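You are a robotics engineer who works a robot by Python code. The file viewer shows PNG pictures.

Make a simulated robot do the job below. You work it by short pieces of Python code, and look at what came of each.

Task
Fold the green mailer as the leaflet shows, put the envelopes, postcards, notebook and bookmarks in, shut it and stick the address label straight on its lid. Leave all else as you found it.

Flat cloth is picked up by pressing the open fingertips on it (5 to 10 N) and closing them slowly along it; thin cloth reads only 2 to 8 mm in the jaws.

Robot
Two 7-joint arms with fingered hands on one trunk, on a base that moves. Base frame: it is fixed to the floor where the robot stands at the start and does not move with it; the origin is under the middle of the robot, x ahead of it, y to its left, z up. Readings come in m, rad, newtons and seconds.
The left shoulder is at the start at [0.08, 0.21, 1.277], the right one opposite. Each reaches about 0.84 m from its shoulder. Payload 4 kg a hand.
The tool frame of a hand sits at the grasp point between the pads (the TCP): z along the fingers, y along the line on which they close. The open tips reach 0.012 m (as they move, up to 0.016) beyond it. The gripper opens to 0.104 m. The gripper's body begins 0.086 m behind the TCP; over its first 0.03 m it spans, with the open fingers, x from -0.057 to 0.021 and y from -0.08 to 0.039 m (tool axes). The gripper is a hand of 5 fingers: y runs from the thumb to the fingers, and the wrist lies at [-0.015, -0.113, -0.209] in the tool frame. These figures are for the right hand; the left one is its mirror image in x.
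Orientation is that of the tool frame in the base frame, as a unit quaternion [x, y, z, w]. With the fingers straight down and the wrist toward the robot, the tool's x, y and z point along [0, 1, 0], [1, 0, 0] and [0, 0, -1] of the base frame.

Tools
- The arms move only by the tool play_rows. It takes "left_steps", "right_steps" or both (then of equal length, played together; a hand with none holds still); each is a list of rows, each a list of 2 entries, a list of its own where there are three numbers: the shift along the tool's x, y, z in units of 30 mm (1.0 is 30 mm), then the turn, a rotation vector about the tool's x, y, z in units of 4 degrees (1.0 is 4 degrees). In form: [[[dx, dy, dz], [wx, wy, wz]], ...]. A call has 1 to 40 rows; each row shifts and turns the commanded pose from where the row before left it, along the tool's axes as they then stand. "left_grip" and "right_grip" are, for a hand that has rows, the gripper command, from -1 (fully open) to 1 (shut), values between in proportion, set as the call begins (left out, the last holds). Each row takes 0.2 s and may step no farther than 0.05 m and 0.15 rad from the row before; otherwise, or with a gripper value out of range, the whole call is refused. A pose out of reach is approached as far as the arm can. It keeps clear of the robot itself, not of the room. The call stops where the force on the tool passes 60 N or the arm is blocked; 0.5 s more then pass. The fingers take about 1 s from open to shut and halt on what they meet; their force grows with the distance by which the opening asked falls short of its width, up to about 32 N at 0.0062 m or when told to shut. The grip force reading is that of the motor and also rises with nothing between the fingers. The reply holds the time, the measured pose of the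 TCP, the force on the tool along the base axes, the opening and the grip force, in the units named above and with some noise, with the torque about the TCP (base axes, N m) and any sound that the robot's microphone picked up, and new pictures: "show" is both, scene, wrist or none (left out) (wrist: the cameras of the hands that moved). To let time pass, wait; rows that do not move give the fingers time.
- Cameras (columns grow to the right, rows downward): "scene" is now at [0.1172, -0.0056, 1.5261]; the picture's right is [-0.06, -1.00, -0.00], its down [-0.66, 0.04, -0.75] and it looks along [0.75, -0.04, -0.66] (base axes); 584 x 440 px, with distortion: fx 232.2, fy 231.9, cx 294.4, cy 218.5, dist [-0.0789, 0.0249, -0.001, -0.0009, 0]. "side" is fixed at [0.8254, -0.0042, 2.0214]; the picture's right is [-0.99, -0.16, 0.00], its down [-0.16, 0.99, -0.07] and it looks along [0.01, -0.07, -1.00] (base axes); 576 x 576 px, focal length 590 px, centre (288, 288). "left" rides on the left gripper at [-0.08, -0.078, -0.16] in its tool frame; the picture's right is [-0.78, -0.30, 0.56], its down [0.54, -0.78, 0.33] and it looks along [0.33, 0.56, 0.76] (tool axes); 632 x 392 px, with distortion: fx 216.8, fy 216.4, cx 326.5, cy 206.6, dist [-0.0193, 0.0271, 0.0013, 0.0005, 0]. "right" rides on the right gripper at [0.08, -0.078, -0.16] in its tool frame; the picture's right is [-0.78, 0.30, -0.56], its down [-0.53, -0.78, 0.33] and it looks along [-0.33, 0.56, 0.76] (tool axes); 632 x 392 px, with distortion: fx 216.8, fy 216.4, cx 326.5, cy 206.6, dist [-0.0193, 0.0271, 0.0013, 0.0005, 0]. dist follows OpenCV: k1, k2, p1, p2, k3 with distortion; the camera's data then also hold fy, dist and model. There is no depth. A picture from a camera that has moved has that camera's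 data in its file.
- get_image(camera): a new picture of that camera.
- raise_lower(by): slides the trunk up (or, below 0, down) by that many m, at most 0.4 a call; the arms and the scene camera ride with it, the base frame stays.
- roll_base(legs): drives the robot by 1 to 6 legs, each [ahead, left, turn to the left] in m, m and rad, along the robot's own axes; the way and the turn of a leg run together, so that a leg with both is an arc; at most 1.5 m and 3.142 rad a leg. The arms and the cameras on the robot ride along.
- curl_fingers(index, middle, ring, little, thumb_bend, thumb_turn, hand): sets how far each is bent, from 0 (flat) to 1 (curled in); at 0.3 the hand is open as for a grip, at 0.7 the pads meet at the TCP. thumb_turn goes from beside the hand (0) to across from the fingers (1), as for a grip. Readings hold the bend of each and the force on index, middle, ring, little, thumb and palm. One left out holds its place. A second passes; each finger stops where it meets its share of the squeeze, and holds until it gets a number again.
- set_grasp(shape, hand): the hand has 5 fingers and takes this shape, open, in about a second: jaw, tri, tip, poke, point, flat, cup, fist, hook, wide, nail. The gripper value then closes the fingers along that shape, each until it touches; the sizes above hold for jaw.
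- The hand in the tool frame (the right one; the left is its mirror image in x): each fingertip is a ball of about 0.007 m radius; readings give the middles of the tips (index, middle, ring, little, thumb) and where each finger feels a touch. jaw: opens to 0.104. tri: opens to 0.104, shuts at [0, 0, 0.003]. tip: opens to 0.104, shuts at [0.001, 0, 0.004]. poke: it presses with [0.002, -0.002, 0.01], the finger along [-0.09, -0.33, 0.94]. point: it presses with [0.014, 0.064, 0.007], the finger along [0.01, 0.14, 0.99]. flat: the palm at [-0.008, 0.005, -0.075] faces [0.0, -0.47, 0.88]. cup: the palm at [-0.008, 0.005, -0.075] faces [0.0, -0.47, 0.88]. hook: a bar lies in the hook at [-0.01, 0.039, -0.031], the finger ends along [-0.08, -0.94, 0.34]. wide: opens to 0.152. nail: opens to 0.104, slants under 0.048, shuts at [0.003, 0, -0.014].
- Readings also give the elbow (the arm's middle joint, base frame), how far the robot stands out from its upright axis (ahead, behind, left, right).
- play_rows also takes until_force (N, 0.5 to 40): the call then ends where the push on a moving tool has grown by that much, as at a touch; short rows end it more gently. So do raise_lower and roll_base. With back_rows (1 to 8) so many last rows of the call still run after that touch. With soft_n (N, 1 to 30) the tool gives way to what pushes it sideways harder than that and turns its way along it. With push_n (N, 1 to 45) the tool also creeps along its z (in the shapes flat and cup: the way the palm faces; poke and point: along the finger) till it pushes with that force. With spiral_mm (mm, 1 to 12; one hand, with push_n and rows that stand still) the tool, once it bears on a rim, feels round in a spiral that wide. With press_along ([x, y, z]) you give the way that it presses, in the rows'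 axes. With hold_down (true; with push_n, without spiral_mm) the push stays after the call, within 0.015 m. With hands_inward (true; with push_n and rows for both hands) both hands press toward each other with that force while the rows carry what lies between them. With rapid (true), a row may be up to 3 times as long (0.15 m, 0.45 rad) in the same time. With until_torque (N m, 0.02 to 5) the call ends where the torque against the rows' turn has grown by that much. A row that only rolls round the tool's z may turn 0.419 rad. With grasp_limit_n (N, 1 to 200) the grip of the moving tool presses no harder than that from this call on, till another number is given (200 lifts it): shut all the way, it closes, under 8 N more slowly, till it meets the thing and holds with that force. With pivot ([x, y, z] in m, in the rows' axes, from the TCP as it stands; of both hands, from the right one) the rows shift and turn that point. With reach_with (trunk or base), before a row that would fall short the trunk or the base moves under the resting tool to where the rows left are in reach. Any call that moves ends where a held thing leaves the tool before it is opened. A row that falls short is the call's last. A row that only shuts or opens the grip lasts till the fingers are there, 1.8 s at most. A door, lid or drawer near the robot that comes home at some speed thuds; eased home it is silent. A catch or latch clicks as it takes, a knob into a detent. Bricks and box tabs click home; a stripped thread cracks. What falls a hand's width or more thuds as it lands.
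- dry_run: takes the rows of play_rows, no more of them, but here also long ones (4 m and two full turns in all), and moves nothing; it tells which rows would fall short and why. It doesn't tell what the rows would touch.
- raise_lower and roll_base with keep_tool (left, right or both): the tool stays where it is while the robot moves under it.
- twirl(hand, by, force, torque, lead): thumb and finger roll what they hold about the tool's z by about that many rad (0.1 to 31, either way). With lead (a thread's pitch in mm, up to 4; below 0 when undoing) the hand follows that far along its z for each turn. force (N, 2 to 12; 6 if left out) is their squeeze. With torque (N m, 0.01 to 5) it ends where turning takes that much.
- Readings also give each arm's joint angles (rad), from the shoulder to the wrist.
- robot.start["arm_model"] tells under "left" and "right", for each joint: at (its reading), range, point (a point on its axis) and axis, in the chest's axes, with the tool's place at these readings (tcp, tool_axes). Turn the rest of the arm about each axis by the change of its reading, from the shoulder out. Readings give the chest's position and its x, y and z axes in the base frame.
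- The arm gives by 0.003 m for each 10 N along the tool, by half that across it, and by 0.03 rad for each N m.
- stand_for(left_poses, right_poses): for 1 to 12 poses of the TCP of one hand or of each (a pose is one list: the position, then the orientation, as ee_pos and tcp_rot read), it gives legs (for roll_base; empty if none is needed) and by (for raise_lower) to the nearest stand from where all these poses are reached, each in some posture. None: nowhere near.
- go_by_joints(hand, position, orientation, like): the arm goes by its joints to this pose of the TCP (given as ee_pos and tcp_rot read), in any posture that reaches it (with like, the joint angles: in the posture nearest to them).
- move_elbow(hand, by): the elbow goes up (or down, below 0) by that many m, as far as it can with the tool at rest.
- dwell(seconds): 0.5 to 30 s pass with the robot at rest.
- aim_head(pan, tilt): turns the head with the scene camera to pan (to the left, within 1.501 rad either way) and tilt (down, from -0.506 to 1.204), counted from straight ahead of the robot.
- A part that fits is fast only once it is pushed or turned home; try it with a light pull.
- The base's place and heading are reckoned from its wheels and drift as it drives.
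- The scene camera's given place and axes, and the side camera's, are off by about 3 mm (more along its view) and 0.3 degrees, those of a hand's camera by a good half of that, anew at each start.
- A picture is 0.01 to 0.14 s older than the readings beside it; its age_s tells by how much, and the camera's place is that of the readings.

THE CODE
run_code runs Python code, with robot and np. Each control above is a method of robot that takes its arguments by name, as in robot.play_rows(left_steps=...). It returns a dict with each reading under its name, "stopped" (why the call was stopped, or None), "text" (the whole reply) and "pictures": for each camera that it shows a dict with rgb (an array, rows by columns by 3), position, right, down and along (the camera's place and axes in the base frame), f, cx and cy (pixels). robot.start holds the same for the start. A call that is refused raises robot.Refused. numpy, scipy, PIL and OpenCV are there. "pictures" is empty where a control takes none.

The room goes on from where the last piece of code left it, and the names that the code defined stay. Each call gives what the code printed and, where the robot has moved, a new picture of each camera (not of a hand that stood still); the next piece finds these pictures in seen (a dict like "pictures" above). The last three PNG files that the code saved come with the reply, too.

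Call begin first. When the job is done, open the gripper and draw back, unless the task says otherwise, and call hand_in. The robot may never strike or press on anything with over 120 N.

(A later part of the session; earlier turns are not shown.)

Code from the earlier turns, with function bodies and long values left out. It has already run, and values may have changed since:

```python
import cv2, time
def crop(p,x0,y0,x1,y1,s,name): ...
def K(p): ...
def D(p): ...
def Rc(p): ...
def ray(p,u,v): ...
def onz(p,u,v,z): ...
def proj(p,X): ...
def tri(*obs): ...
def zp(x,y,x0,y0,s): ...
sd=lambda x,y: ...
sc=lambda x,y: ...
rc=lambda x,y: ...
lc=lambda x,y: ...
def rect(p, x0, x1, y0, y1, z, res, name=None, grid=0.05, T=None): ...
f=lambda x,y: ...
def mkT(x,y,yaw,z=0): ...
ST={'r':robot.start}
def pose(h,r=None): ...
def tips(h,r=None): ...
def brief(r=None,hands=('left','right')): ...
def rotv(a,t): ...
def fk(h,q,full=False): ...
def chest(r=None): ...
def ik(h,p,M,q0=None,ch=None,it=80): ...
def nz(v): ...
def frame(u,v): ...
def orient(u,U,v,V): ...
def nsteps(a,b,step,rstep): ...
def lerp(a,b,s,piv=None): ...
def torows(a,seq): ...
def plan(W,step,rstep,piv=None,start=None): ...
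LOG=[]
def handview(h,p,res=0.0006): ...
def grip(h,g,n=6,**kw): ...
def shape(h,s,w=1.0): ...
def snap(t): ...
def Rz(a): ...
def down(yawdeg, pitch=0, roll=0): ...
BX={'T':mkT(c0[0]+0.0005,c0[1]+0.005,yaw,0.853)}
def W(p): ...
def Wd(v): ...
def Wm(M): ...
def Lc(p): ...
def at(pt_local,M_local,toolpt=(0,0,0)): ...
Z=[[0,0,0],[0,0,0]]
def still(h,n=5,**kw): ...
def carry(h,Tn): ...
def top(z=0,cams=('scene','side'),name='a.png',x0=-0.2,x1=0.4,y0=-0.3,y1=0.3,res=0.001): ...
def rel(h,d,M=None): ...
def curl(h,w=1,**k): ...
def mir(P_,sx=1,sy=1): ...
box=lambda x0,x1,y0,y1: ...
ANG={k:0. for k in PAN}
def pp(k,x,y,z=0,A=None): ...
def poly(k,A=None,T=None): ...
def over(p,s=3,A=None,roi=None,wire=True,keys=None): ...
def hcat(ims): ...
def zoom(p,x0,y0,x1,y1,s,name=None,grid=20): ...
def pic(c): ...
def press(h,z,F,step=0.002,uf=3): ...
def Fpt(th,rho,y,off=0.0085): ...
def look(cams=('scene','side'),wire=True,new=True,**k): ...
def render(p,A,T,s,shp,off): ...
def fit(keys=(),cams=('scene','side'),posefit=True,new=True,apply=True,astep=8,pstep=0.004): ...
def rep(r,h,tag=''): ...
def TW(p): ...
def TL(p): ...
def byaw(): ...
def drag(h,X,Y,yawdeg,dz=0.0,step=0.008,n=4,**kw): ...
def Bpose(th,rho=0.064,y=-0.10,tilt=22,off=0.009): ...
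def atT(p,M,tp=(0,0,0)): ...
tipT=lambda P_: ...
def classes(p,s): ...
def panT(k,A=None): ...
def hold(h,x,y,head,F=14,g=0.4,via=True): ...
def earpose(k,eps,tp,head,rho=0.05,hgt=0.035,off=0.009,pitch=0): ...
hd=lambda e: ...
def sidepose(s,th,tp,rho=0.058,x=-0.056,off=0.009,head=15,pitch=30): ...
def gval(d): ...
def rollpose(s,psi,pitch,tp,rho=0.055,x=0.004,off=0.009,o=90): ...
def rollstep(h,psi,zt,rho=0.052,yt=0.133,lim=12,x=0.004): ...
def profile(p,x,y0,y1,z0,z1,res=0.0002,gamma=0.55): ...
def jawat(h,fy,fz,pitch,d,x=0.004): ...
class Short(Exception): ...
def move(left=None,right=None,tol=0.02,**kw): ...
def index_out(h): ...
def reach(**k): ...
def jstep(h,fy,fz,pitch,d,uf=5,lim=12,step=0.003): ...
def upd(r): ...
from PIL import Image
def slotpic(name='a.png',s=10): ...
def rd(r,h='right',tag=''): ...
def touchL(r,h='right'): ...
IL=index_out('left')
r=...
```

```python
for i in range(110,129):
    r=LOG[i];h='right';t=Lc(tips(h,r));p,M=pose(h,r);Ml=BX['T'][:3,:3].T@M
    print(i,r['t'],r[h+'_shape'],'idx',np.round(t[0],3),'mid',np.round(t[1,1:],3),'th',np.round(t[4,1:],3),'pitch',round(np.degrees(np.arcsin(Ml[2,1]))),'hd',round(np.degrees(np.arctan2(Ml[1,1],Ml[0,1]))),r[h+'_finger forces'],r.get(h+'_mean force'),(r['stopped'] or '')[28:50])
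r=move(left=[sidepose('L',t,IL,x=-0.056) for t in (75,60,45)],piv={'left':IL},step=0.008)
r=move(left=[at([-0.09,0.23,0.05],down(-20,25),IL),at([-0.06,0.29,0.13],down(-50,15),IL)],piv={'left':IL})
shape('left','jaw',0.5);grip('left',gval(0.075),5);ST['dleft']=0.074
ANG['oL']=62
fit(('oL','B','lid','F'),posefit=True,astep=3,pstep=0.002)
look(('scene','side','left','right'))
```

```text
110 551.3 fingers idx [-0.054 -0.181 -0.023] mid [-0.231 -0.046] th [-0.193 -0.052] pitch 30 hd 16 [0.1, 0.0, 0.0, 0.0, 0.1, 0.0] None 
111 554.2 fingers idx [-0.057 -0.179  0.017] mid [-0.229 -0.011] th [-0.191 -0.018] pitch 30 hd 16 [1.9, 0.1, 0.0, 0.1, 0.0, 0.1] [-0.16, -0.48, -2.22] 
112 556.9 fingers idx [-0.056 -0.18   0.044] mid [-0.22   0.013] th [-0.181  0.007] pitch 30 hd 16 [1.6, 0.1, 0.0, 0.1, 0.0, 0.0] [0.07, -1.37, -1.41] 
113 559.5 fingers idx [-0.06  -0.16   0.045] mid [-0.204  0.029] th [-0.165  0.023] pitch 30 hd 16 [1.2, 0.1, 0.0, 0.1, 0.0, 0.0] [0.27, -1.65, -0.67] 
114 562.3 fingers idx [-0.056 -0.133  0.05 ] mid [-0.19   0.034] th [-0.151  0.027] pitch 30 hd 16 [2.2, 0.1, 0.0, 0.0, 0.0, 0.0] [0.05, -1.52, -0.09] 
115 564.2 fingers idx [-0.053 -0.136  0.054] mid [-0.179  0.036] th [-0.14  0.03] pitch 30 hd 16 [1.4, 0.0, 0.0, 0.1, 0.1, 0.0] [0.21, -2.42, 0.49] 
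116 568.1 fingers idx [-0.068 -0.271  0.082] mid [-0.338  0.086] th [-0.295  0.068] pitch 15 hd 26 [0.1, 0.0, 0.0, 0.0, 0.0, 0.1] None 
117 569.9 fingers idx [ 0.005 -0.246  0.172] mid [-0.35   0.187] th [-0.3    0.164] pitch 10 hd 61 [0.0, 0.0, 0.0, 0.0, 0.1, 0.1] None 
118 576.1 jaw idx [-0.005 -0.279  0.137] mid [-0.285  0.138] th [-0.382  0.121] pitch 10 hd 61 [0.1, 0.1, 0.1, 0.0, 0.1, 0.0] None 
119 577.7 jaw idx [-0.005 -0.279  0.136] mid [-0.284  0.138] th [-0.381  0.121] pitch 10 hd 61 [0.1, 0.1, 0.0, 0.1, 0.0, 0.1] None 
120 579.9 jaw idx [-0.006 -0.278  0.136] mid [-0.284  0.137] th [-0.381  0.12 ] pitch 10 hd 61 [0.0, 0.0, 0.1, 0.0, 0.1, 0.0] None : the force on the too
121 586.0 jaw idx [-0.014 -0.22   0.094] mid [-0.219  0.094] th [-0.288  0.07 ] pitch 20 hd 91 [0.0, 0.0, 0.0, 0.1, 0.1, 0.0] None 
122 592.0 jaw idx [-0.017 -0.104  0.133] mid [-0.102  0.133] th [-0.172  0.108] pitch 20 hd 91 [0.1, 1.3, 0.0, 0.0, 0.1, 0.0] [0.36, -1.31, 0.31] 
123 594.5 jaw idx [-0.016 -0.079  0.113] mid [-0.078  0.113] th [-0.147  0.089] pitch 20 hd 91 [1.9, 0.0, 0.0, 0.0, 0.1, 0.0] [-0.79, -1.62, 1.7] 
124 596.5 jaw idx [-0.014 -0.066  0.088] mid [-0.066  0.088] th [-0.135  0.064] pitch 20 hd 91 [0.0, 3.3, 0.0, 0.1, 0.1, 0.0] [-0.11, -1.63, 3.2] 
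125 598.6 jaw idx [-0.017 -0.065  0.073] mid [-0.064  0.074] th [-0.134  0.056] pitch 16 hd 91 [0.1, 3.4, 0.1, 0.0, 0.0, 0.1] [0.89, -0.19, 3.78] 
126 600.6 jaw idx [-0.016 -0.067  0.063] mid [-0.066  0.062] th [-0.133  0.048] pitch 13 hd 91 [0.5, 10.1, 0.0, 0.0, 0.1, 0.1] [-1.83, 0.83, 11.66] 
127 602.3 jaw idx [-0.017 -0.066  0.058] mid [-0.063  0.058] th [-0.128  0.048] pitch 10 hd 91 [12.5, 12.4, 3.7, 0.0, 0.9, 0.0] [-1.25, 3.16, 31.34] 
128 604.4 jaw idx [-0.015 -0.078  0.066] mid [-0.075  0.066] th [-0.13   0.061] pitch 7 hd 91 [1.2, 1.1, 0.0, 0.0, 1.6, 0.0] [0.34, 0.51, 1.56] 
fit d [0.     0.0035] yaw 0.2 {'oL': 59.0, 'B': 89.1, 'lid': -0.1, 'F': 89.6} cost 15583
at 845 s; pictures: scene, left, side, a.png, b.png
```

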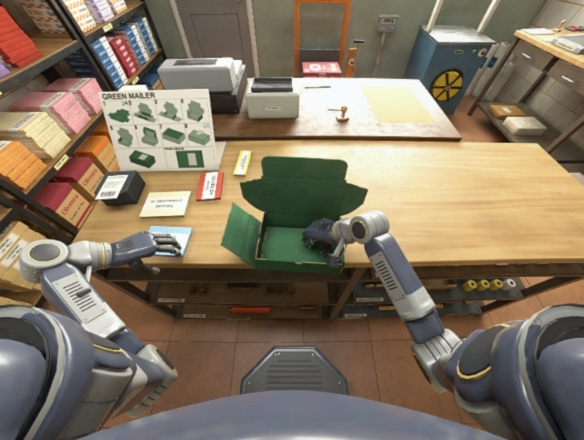

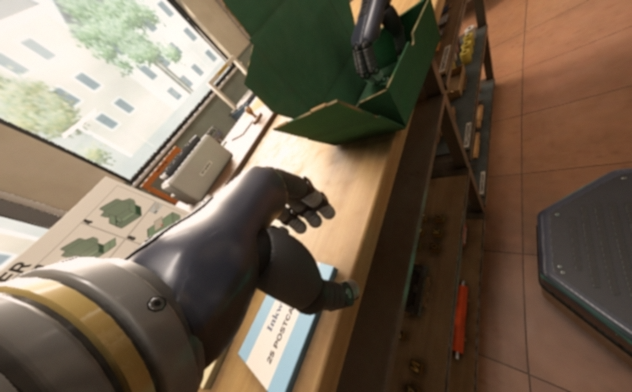

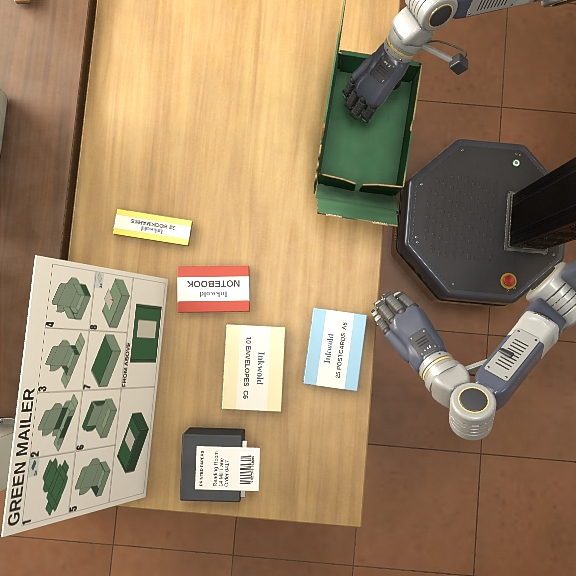

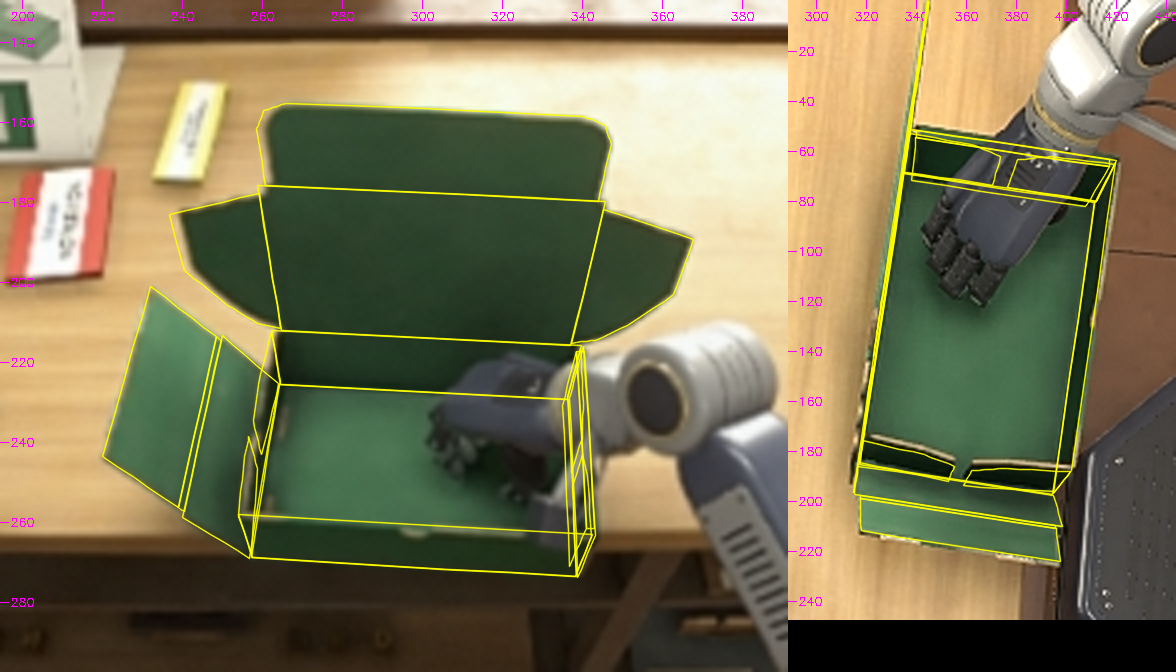

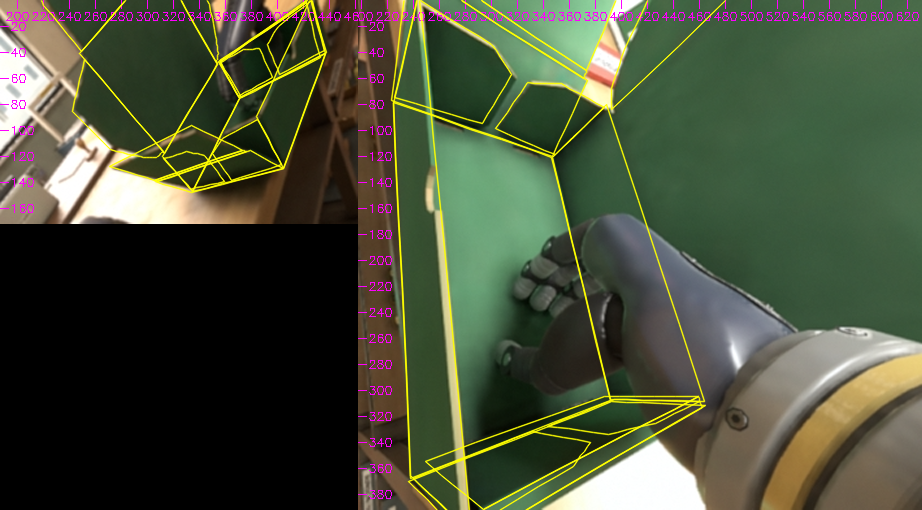

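```python
T=BX['T'].copy();T[:3,3]-=T[:3,1]*0.0015;BX['T']=T
h='left';d=0.074;tp=np.array([0.011,d/2,0.004])
w0=jawat(h,0.228,0.094,20,d)
ws=[rollpose('L',0,20,tp,o=o) for o in (60,70,80,89)]+[rollpose('L',ps,20,tp,o=89) for ps in (15,30,45,60,75,88)]
for w in ws: print(np.round(Lc(w[0]+w[1]@tp),3))
r=move(left=[w0]+ws+[jawat(h,0.107,0.020,0,0.023)],piv={h:tp},dry=True)
r=move(left=[jawat(h,0.27,0.11,20,d),w0],piv={h:tp})
r=move(left=ws[:5],piv={h:tp},step=0.005,until_force=5,hold=4);rep(r,h,'psi15');print(Lc(tips(h))[[0,1,4]].ravel())
ANG.update(oL=89,sL=8,iL=8)
look(('scene','side','left','right'))
```

```text
[0.004 0.197 0.112]
[0.004 0.177 0.124]
[0.004 0.154 0.131]
[0.004 0.133 0.135]
[0.004 0.118 0.135]
[0.004 0.103 0.132]
[0.004 0.089 0.125]
[0.004 0.078 0.115]
[0.004 0.069 0.103]
[0.004 0.065 0.09 ]
every row is in reach
left fingertips at the last pose, as now bent (base frame): [[0.722, -0.339, 0.884], [0.739, -0.339, 0.884], [0.756, -0.34, 0.887], [0.77, -0.339, 0.899], [0.728, -0.266, 0.885]]
psi15 ff [0.0, 0.8, 0.1, 0.0, 0.0, 0.0] F [0.38, 0.66, 0.11] other [0.04, 0.08, 13.56] []
[-0.0136  0.1178  0.1345  0.0039  0.1164  0.135  -0.0076  0.1872  0.1107]
at 854 s; pictures: scene, left, side, a.png, b.png
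```

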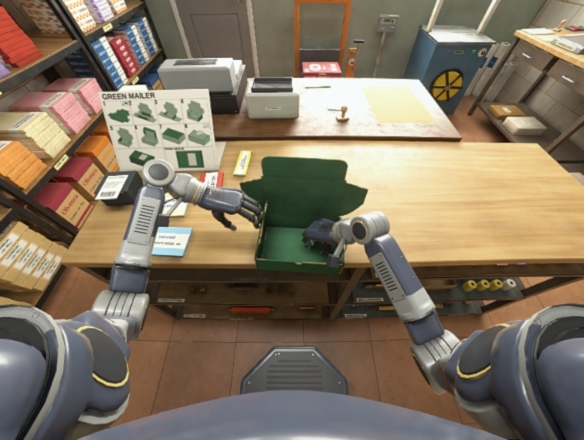

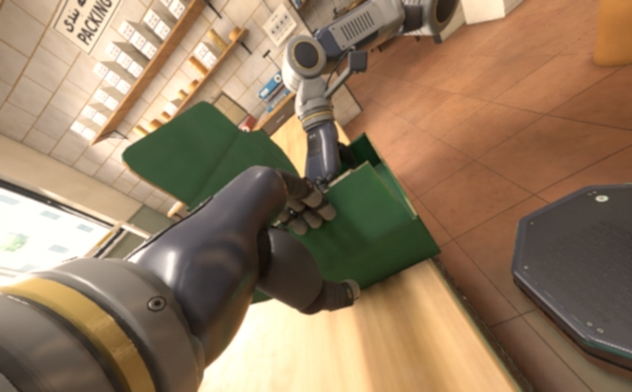

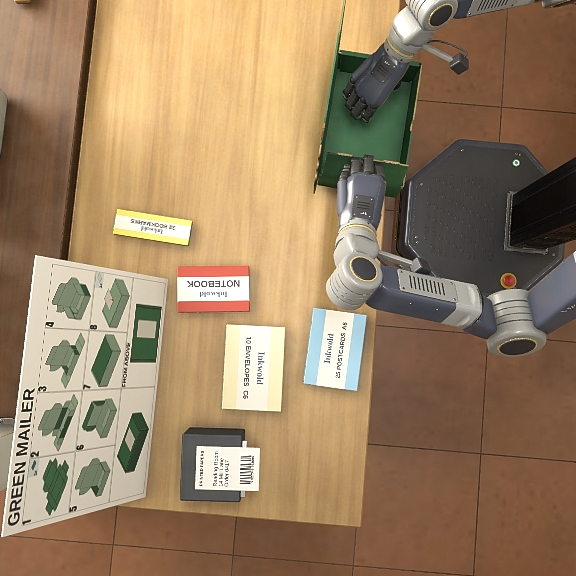

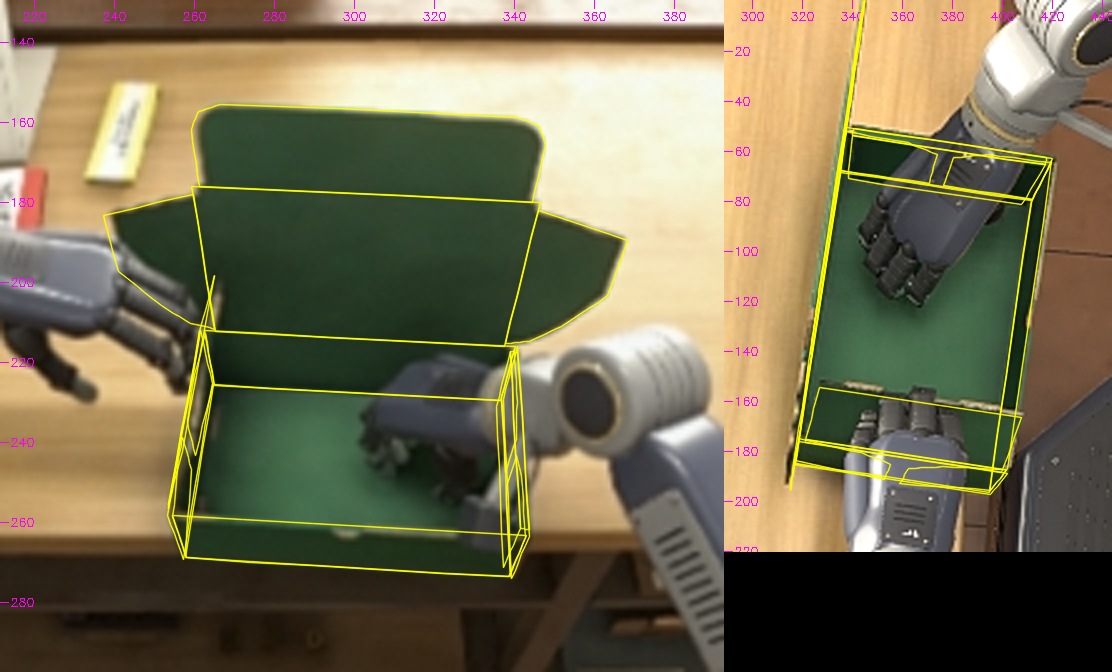

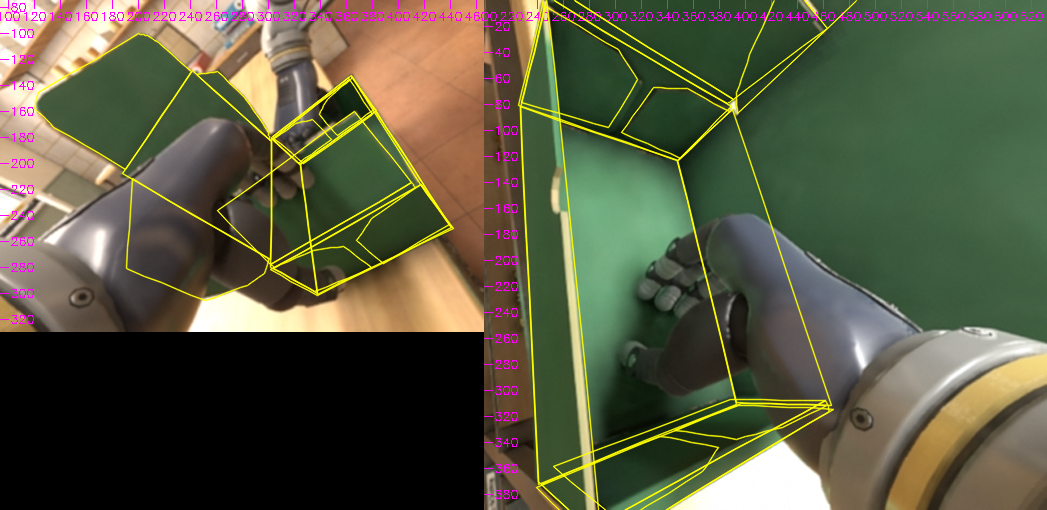

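```python
ok=True
for sub in (ws[5:7],ws[7:9]):
    r=move(left=sub,piv={h:tp},step=0.005,until_force=5,hold=4);rep(r,h,'roll');print('   ',Lc(tips(h))[[1,4]].ravel())
    if r['stopped']: ok=False;break
if ok:
    for a in ((0.064,0.092,22,.074),(0.061,0.082,18,.074),(0.060,0.073,15,.074),(0.060,0.064,12,.074)):
        r=jstep(h,*a,uf=4)
        if r['stopped'] or np.linalg.norm(r[h+'_mean force'])>5: break
ANG.update(oL=90,sL=55,iL=55)
look(('scene','side','left','right'))
```

```text
roll ff [2.3, 0.0, 0.1, 0.0, 0.0, 0.1] F [-0.36, 2.13, 1.09] other [0.93, 0.4, 13.6] []
    [ 0.0045  0.0922  0.1251 -0.0061  0.1615  0.1017]
roll ff [0.2, 1.6, 0.1, 0.0, 0.1, 0.1] F [0.54, 1.24, 1.6] other [-0.6, -0.58, 14.06] []
    [ 0.0025  0.0714  0.1019 -0.0081  0.1407  0.0785]
fy 0.064 fz 0.092 ff [0.0, 1.8, 0.0, 0.0, 0.0, 0.0] F [0.17, 0.3, 1.69] other [0.49, -0.37, 14.93] []
    [ 0.0052  0.0636  0.0928 -0.0067  0.1334  0.0655] [0.1, 0.4, 1.4]
fy 0.061 fz 0.082 ff [0.0, 1.4, 0.0, 0.0, 0.0, 0.1] F [0.84, -0.02, 1.87] other [-0.57, -0.1, 13.91] []
    [ 0.0029  0.0624  0.0804 -0.0084  0.1324  0.0591] [0.1, -0.5, 1.2]
fy 0.060 fz 0.073 ff [0.0, 1.5, 0.0, 0.0, 0.0, 0.0] F [-0.39, 0.05, 1.23] other [-0.25, 0.05, 14.27] []
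    [ 0.0043  0.0604  0.075  -0.0075  0.1337  0.0567] [-0.6, -1.0, 2.5]
fy 0.060 fz 0.064 ff [0.0, 1.3, 0.1, 0.0, 0.0, 0.0] F [-0.24, 0.22, 1.09] other [0.08, 1.1, 13.83] []
    [ 0.0036  0.0612  0.0634 -0.0069  0.1336  0.049 ] [-0.4, 0.2, 1.4]
at 867 s; pictures: scene, left, side, a.png, b.png
```

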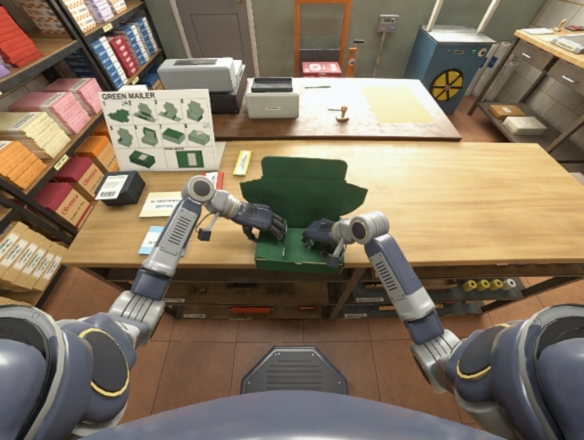

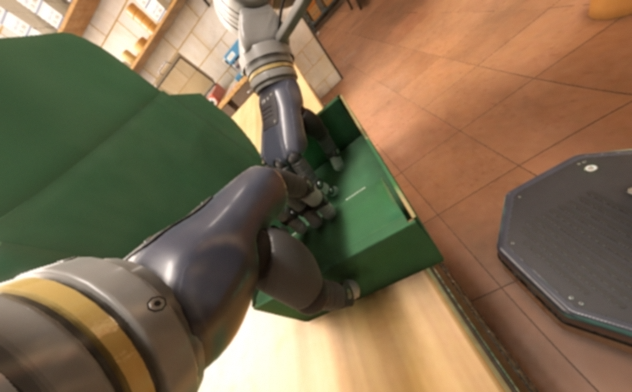

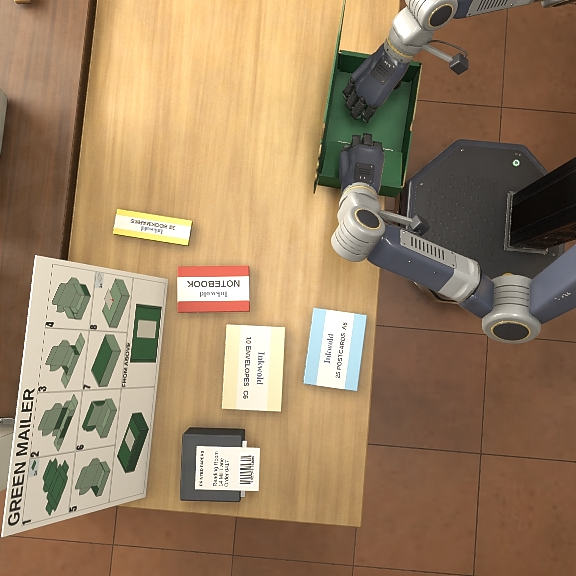

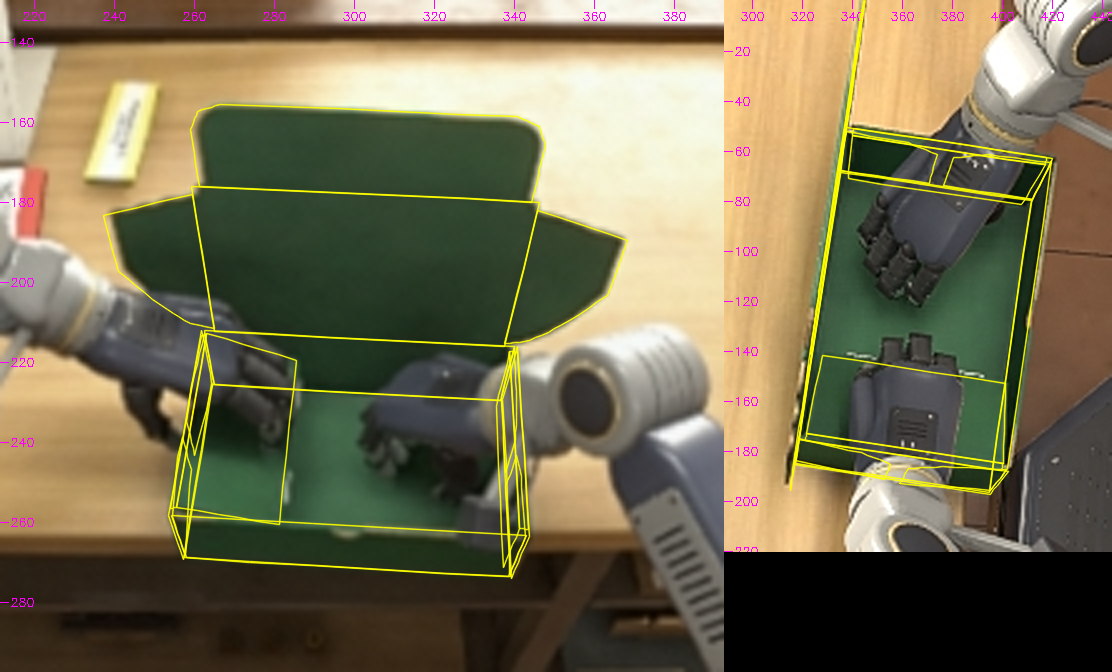

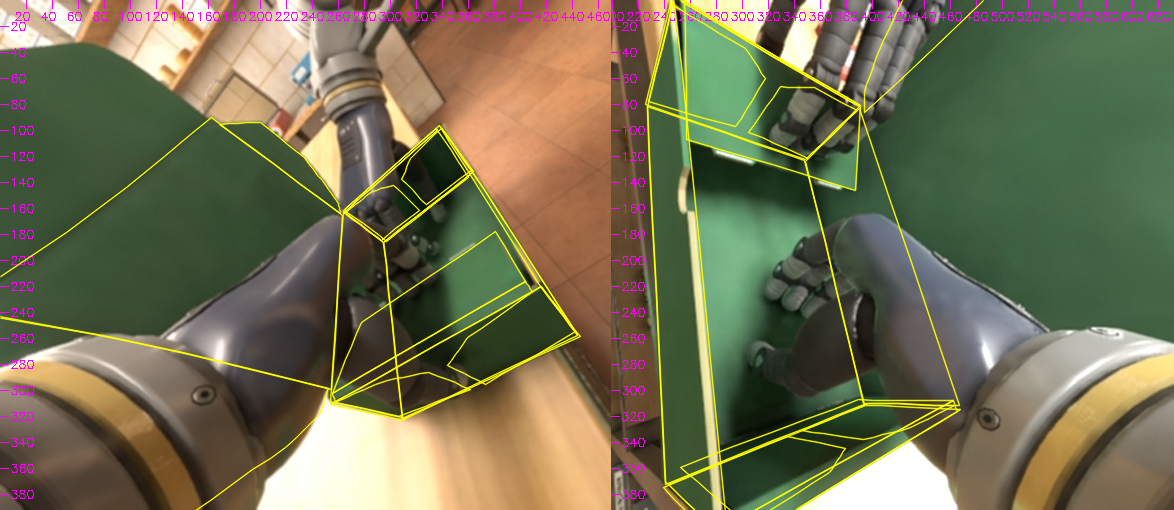

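```python
for a in ((0.063,0.053,9,.069),(0.068,0.045,6,.063),(0.074,0.039,4,.057),(0.082,0.031,2,.049),(0.092,0.025,0,.039),(0.101,0.022,0,.030),(0.107,0.021,0,.023)):
    r=jstep(h,*a,uf=6)
    if (r['stopped'] and 'held' not in r['stopped']) or np.linalg.norm(r[h+'_mean force'])>7: print('break');break
ANG.update(oL=90,sL=85,iL=90)
print(touchL(r,'left'))
look(('scene','side','left','right'))
```

```text
fy 0.063 fz 0.053 ff [0.0, 0.0, 1.2, 0.1, 1.5, 0.1] F [0.29, 1.66, 2.33] other [-0.62, -0.11, 14.13] []
    [ 0.0047  0.0656  0.0536 -0.0062  0.1303  0.0442] [0.4, 1.9, 2.2]
fy 0.068 fz 0.045 ff [0.5, 0.1, 0.8, 0.0, 1.3, 0.1] F [0.57, 1.83, 3.3] other [-0.96, -0.1, 13.96] []
    [ 0.0021  0.0688  0.0466 -0.0079  0.1305  0.0407] [0.1, 0.5, 2.8]
fy 0.074 fz 0.039 ff [0.9, 0.7, 0.3, 0.1, 1.3, 0.0] F [-0.24, 1.34, 3.09] other [-0.72, -0.81, 13.45] []
    [ 0.0027  0.0748  0.0388 -0.0074  0.1306  0.0361] [0.0, -0.3, 2.0]
fy 0.082 fz 0.031 ff [1.1, 0.2, 0.1, 0.1, 0.6, 0.1] F [-0.43, 1.26, 2.69] other [-0.21, -0.24, 14.11] []
    [ 0.0035  0.0824  0.0302 -0.0068  0.1314  0.0288] [-0.1, 0.5, 1.5]
fy 0.092 fz 0.025 ff [3.0, 1.1, 0.0, 0.2, 3.6, 0.1] F [0.1, 0.58, 4.35] other [0.19, 0.21, 13.87] []
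    [ 0.0046  0.0915  0.0254 -0.006   0.1291  0.027 ] [0.5, -0.4, 3.5]
  err left [ 0.0008 -0.0026  0.003 ] 0.005
fy 0.101 fz 0.022 ff [8.0, 5.0, 0.4, 0.1, 8.1, 0.1] F [1.88, -3.69, 6.97] other [0.32, 1.42, 13.3] []
    [ 0.0047  0.0931  0.0252 -0.0064  0.1296  0.0264] [1.2, -3.7, 6.6]
break
[[-0.0121, 0.0984, 0.0239], [0.0053, 0.0981, 0.0233], [0.0215, 0.0998, 0.0273], None, [-0.006, 0.1244, 0.0272]]
at 877 s; pictures: scene, left, side, a.png, b.png
```

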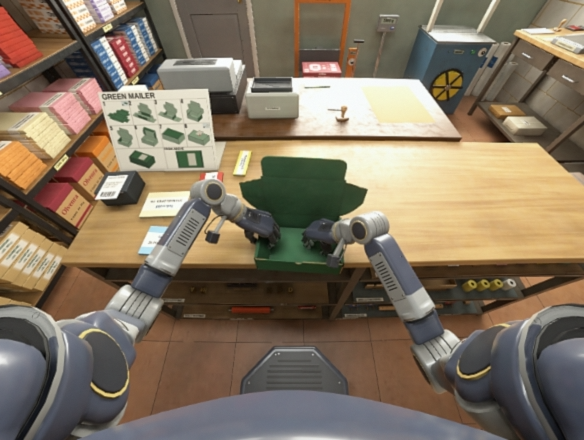

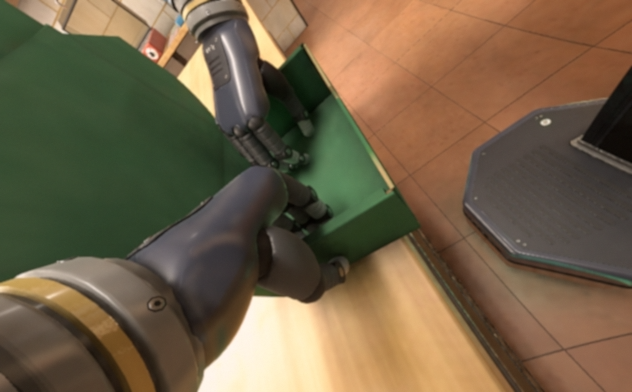

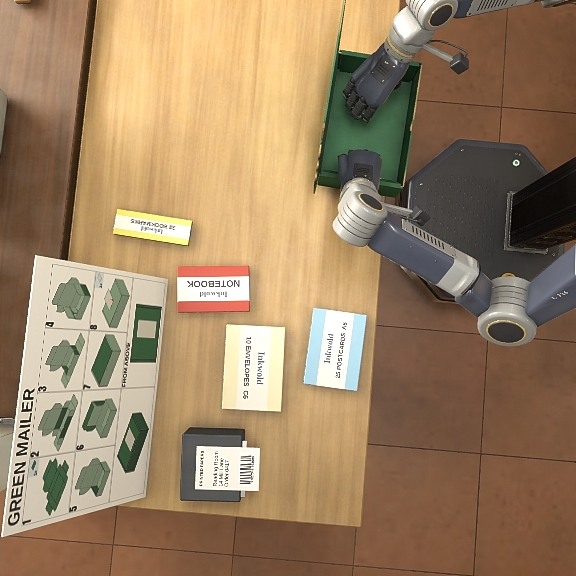

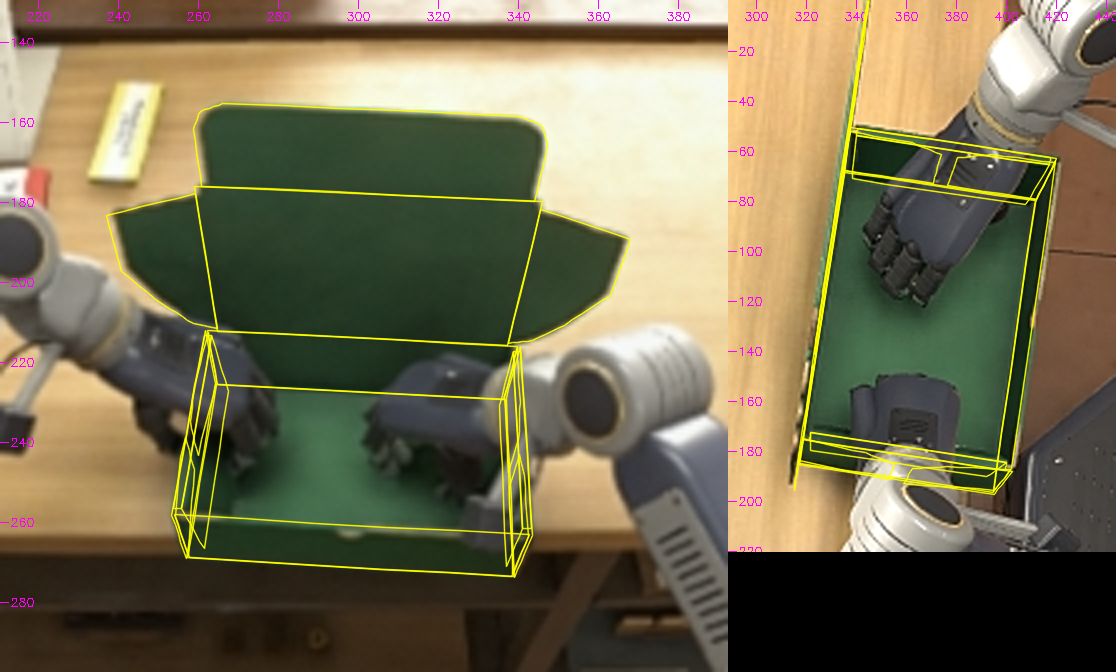

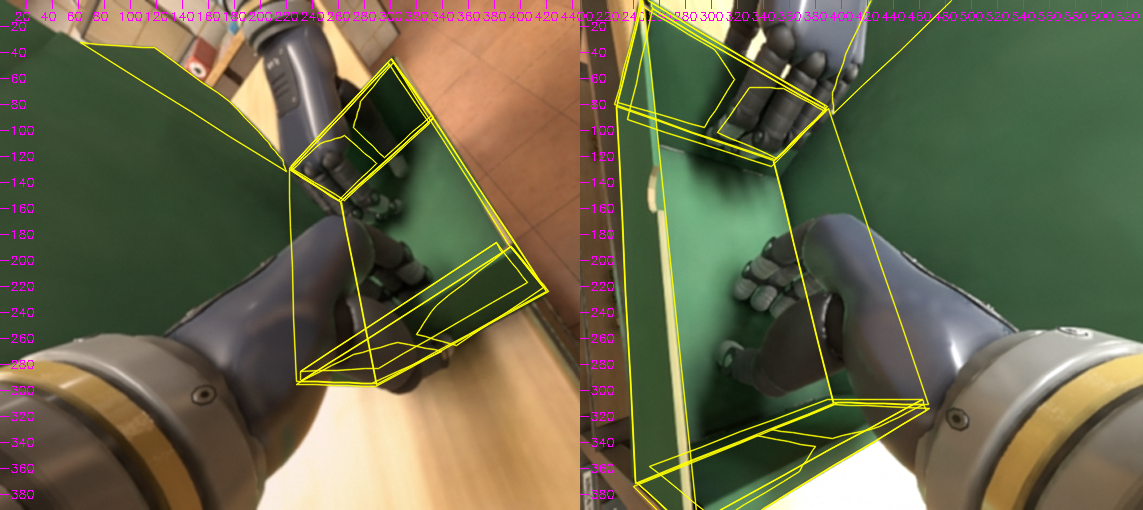

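```python
def slotpicL(name='a.png',s=10):
    ims=[pic('right') for _ in range(3)]
    p=dict(ims[0]);p['rgb']=np.mean([i['rgb'].astype(float) for i in ims],0)
    u=proj(p,np.array([W([0.06,0.105,0]),W([-0.06,0.105,0])]))
    x0,y0=(u.min(0)-[25,45]).astype(int);x1,y1=(u.max(0)+[25,20]).astype(int)
    c=p['rgb'][max(y0,0):y1,max(x0,0):x1]
    c=(255*(c/255.)**0.55).clip(0,255).astype(np.uint8)
    c=np.array(Image.fromarray(c).resize((c.shape[1]*s,c.shape[0]*s),Image.BICUBIC))
    for y in (0.085,0.095,0.105,0.115):
        for x in (-0.07,0.072):
            q=(proj(p,np.array([W([x,y,0])]))[0]-[max(x0,0),max(y0,0)]+.5)*s
            cv2.circle(c,tuple(int(v) for v in q),3,(255,0,255),-1)
    Image.fromarray(c).save(name)
    return p
p=slotpicL()
print(ST['r']['text'][:900])
```

```text
t: 877.3
left_ee_pos: [0.7269, -0.3087, 0.891]
left_tcp_rot: [1.0, 0.003, 0.001, 0.002]
left_ft_force: [1.2, -3.7, 6.6]
left_mean force: [1.88, -3.69, 6.97]
left_torque: [-0.12, 0.01, 0.0]
left_width: 0.0248
left_gripper_force: 12.0
left_shape: jaw
left_bend: [0.61, 0.61, 0.61, 0.65, 0.61, 1.0]
left_finger forces: [8.0, 5.0, 0.4, 0.1, 8.1, 0.1]
left_fingertips: [[-0.0058, 0.019, 0.0037], [0.0109, 0.0203, 0.0039], [0.0279, 0.0198, 0.0], [0.0428, 0.0172, -0.012], [-0.0001, -0.0162, 0.0025]]
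left_touch: [[-0.0059, 0.015, 0.0051], [0.0115, 0.0153, 0.0058], [0.0277, 0.0137, 0.0018], -, [0.0002, -0.011, 0.0018]]
left_joint angles: [0.644, 0.649, -1.031, 1.395, 1.166, -1.513, -1.213]
left_elbow: [0.4658, -0.092, 1.0327]
right_ee_pos: [0.7272, -0.4715, 0.8742]
right_tcp_rot: [0.281, 0.96, 0.004, 0.001]
right_ft_force: [1.2, 1.5, 13.9]
right_mean force: [0.32, 1.42, 13.3]
right_still pressing wit
at 877 s; pictures: a.png
```

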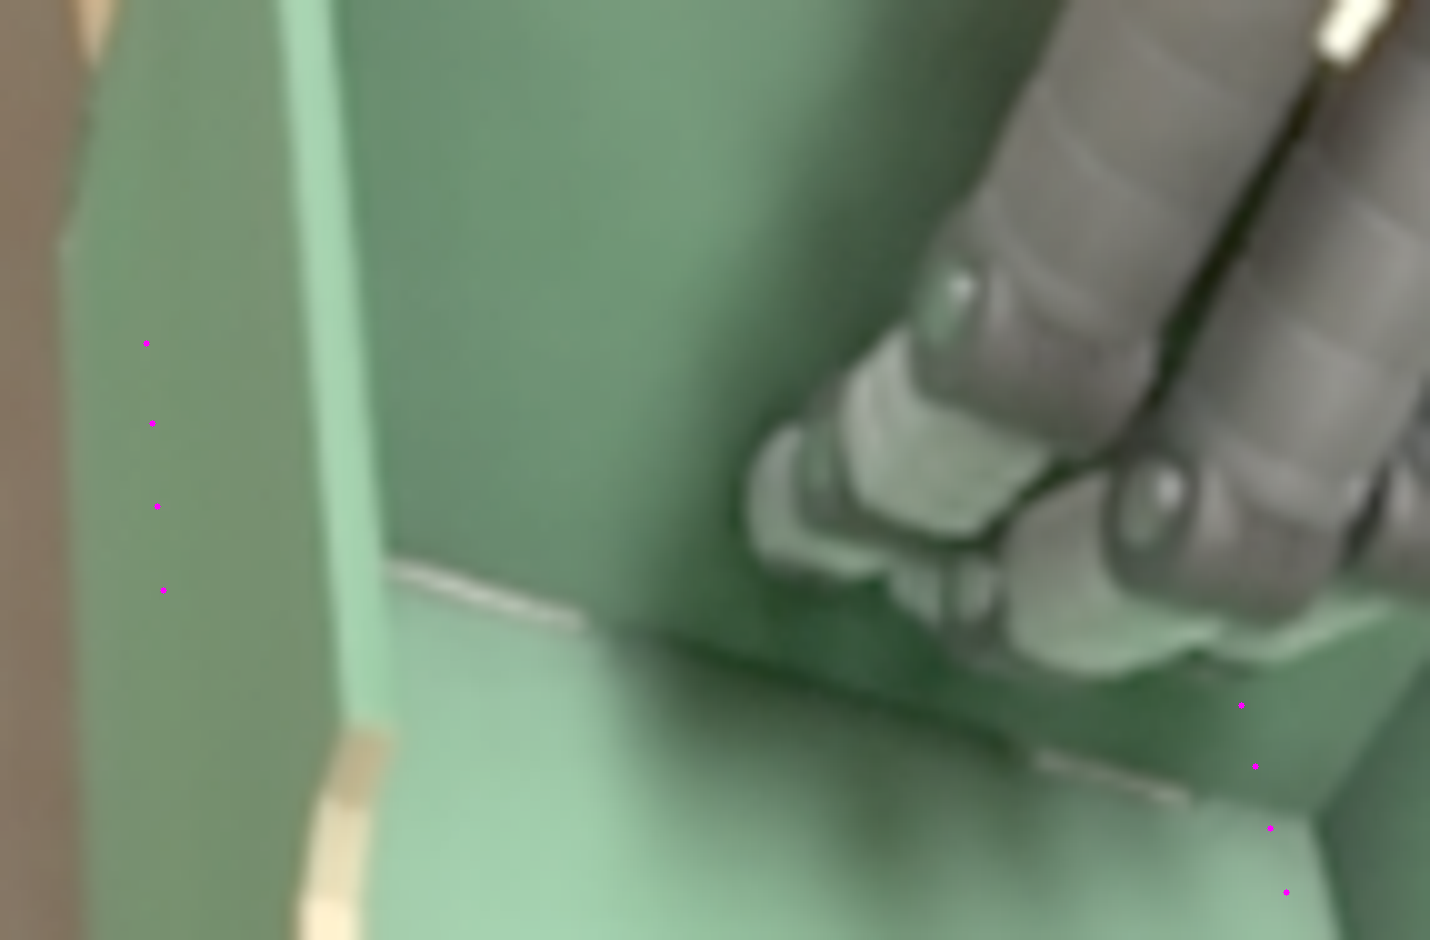

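```python
def nudge(h,dl,n=4,**kw):
    p,M=pose(h);d=M.T@Wd(dl)/0.03
    return upd(robot.play_rows(**{h+'_steps':[[list(map(float,d)),[0,0,0]]]+[Z]*n},**kw))
r=nudge('left',[0,-0.002,0.004]);rd(r,'left','up')
for lim in (15,19):
    r=still('left',6,left_grip=1.0,grasp_limit_n=lim);rd(r,'left',str(lim))
    if r['left_width']<0.02:break
p=slotpicL()
```

```text
up stop None ff [6.0, 3.4, 0.1, 0.0, 7.4, 0.1] F [2.0, -2.22, 0.22] w 0.0239 tips [0.0949 0.0264 0.0932 0.0268 0.1287 0.0282]
15 stop None ff [7.7, 4.2, 0.9, 0.1, 10.8, 0.1] F [1.98, -2.1, 0.07] w 0.0223 tips [0.0952 0.0262 0.0947 0.0266 0.1286 0.0285]
19 stop None ff [10.9, 5.3, 1.1, 0.0, 14.8, 0.0] F [2.04, -2.3, 0.5] w 0.0199 tips [0.0958 0.0265 0.0944 0.027  0.1279 0.0274]
at 881 s; pictures: scene, left, side, a.png
```

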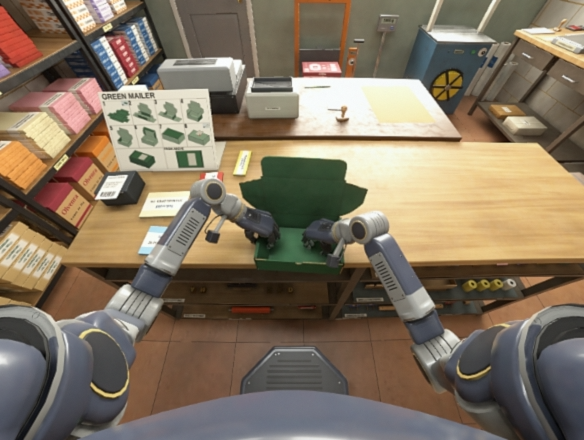

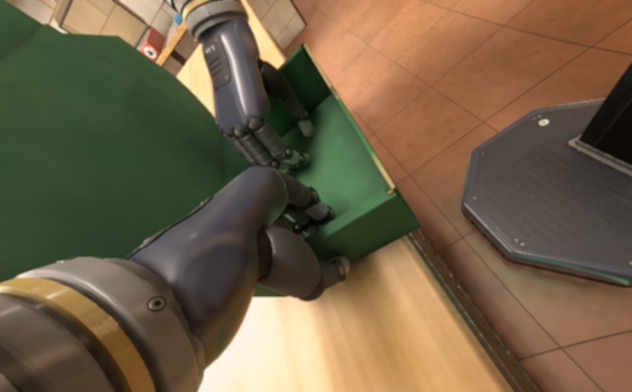

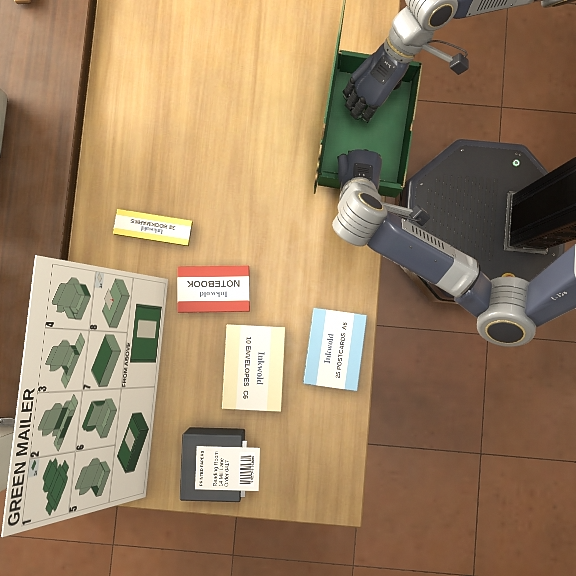

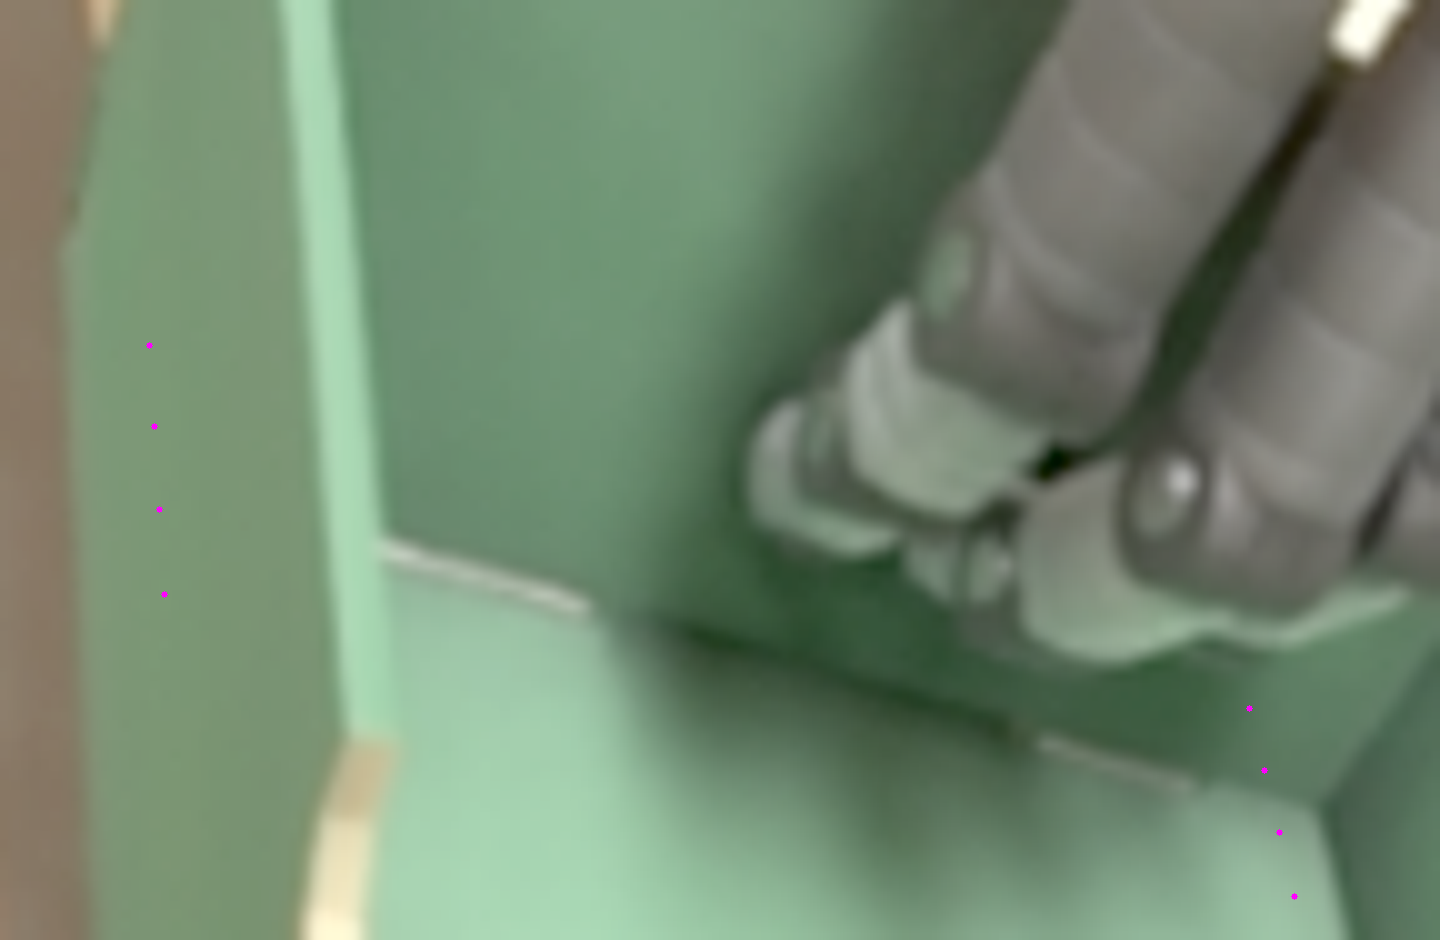

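```python
r=nudge('left',[0,0.0,0.002]);rd(r,'left','up')
for lim in (22,25):
    r=still('left',7,left_grip=1.0,grasp_limit_n=lim);rd(r,'left',str(lim))
    t=np.array(r['left_fingertips'])
    if t[:2,1].mean()-t[4,1]<0.022:break
p=slotpicL()
```

```text
up stop None ff [8.9, 4.2, 0.4, 0.4, 14.2, 0.1] F [0.43, -1.54, 0.06] w 0.0189 tips [0.0981 0.0279 0.0974 0.0291 0.1279 0.0298]
22 stop None ff [8.6, 4.3, 0.8, 0.0, 16.7, 0.0] F [0.29, 1.48, 0.02] w 0.0155 tips [0.1016 0.03   0.1012 0.0307 0.1286 0.0303]
25 stop None ff [9.1, 4.7, 0.1, 0.2, 19.1, 0.0] F [0.03, 4.44, -0.08] w 0.0104 tips [0.1072 0.0291 0.1054 0.0287 0.1264 0.0307]
at 887 s; pictures: scene, left, side, a.png
```

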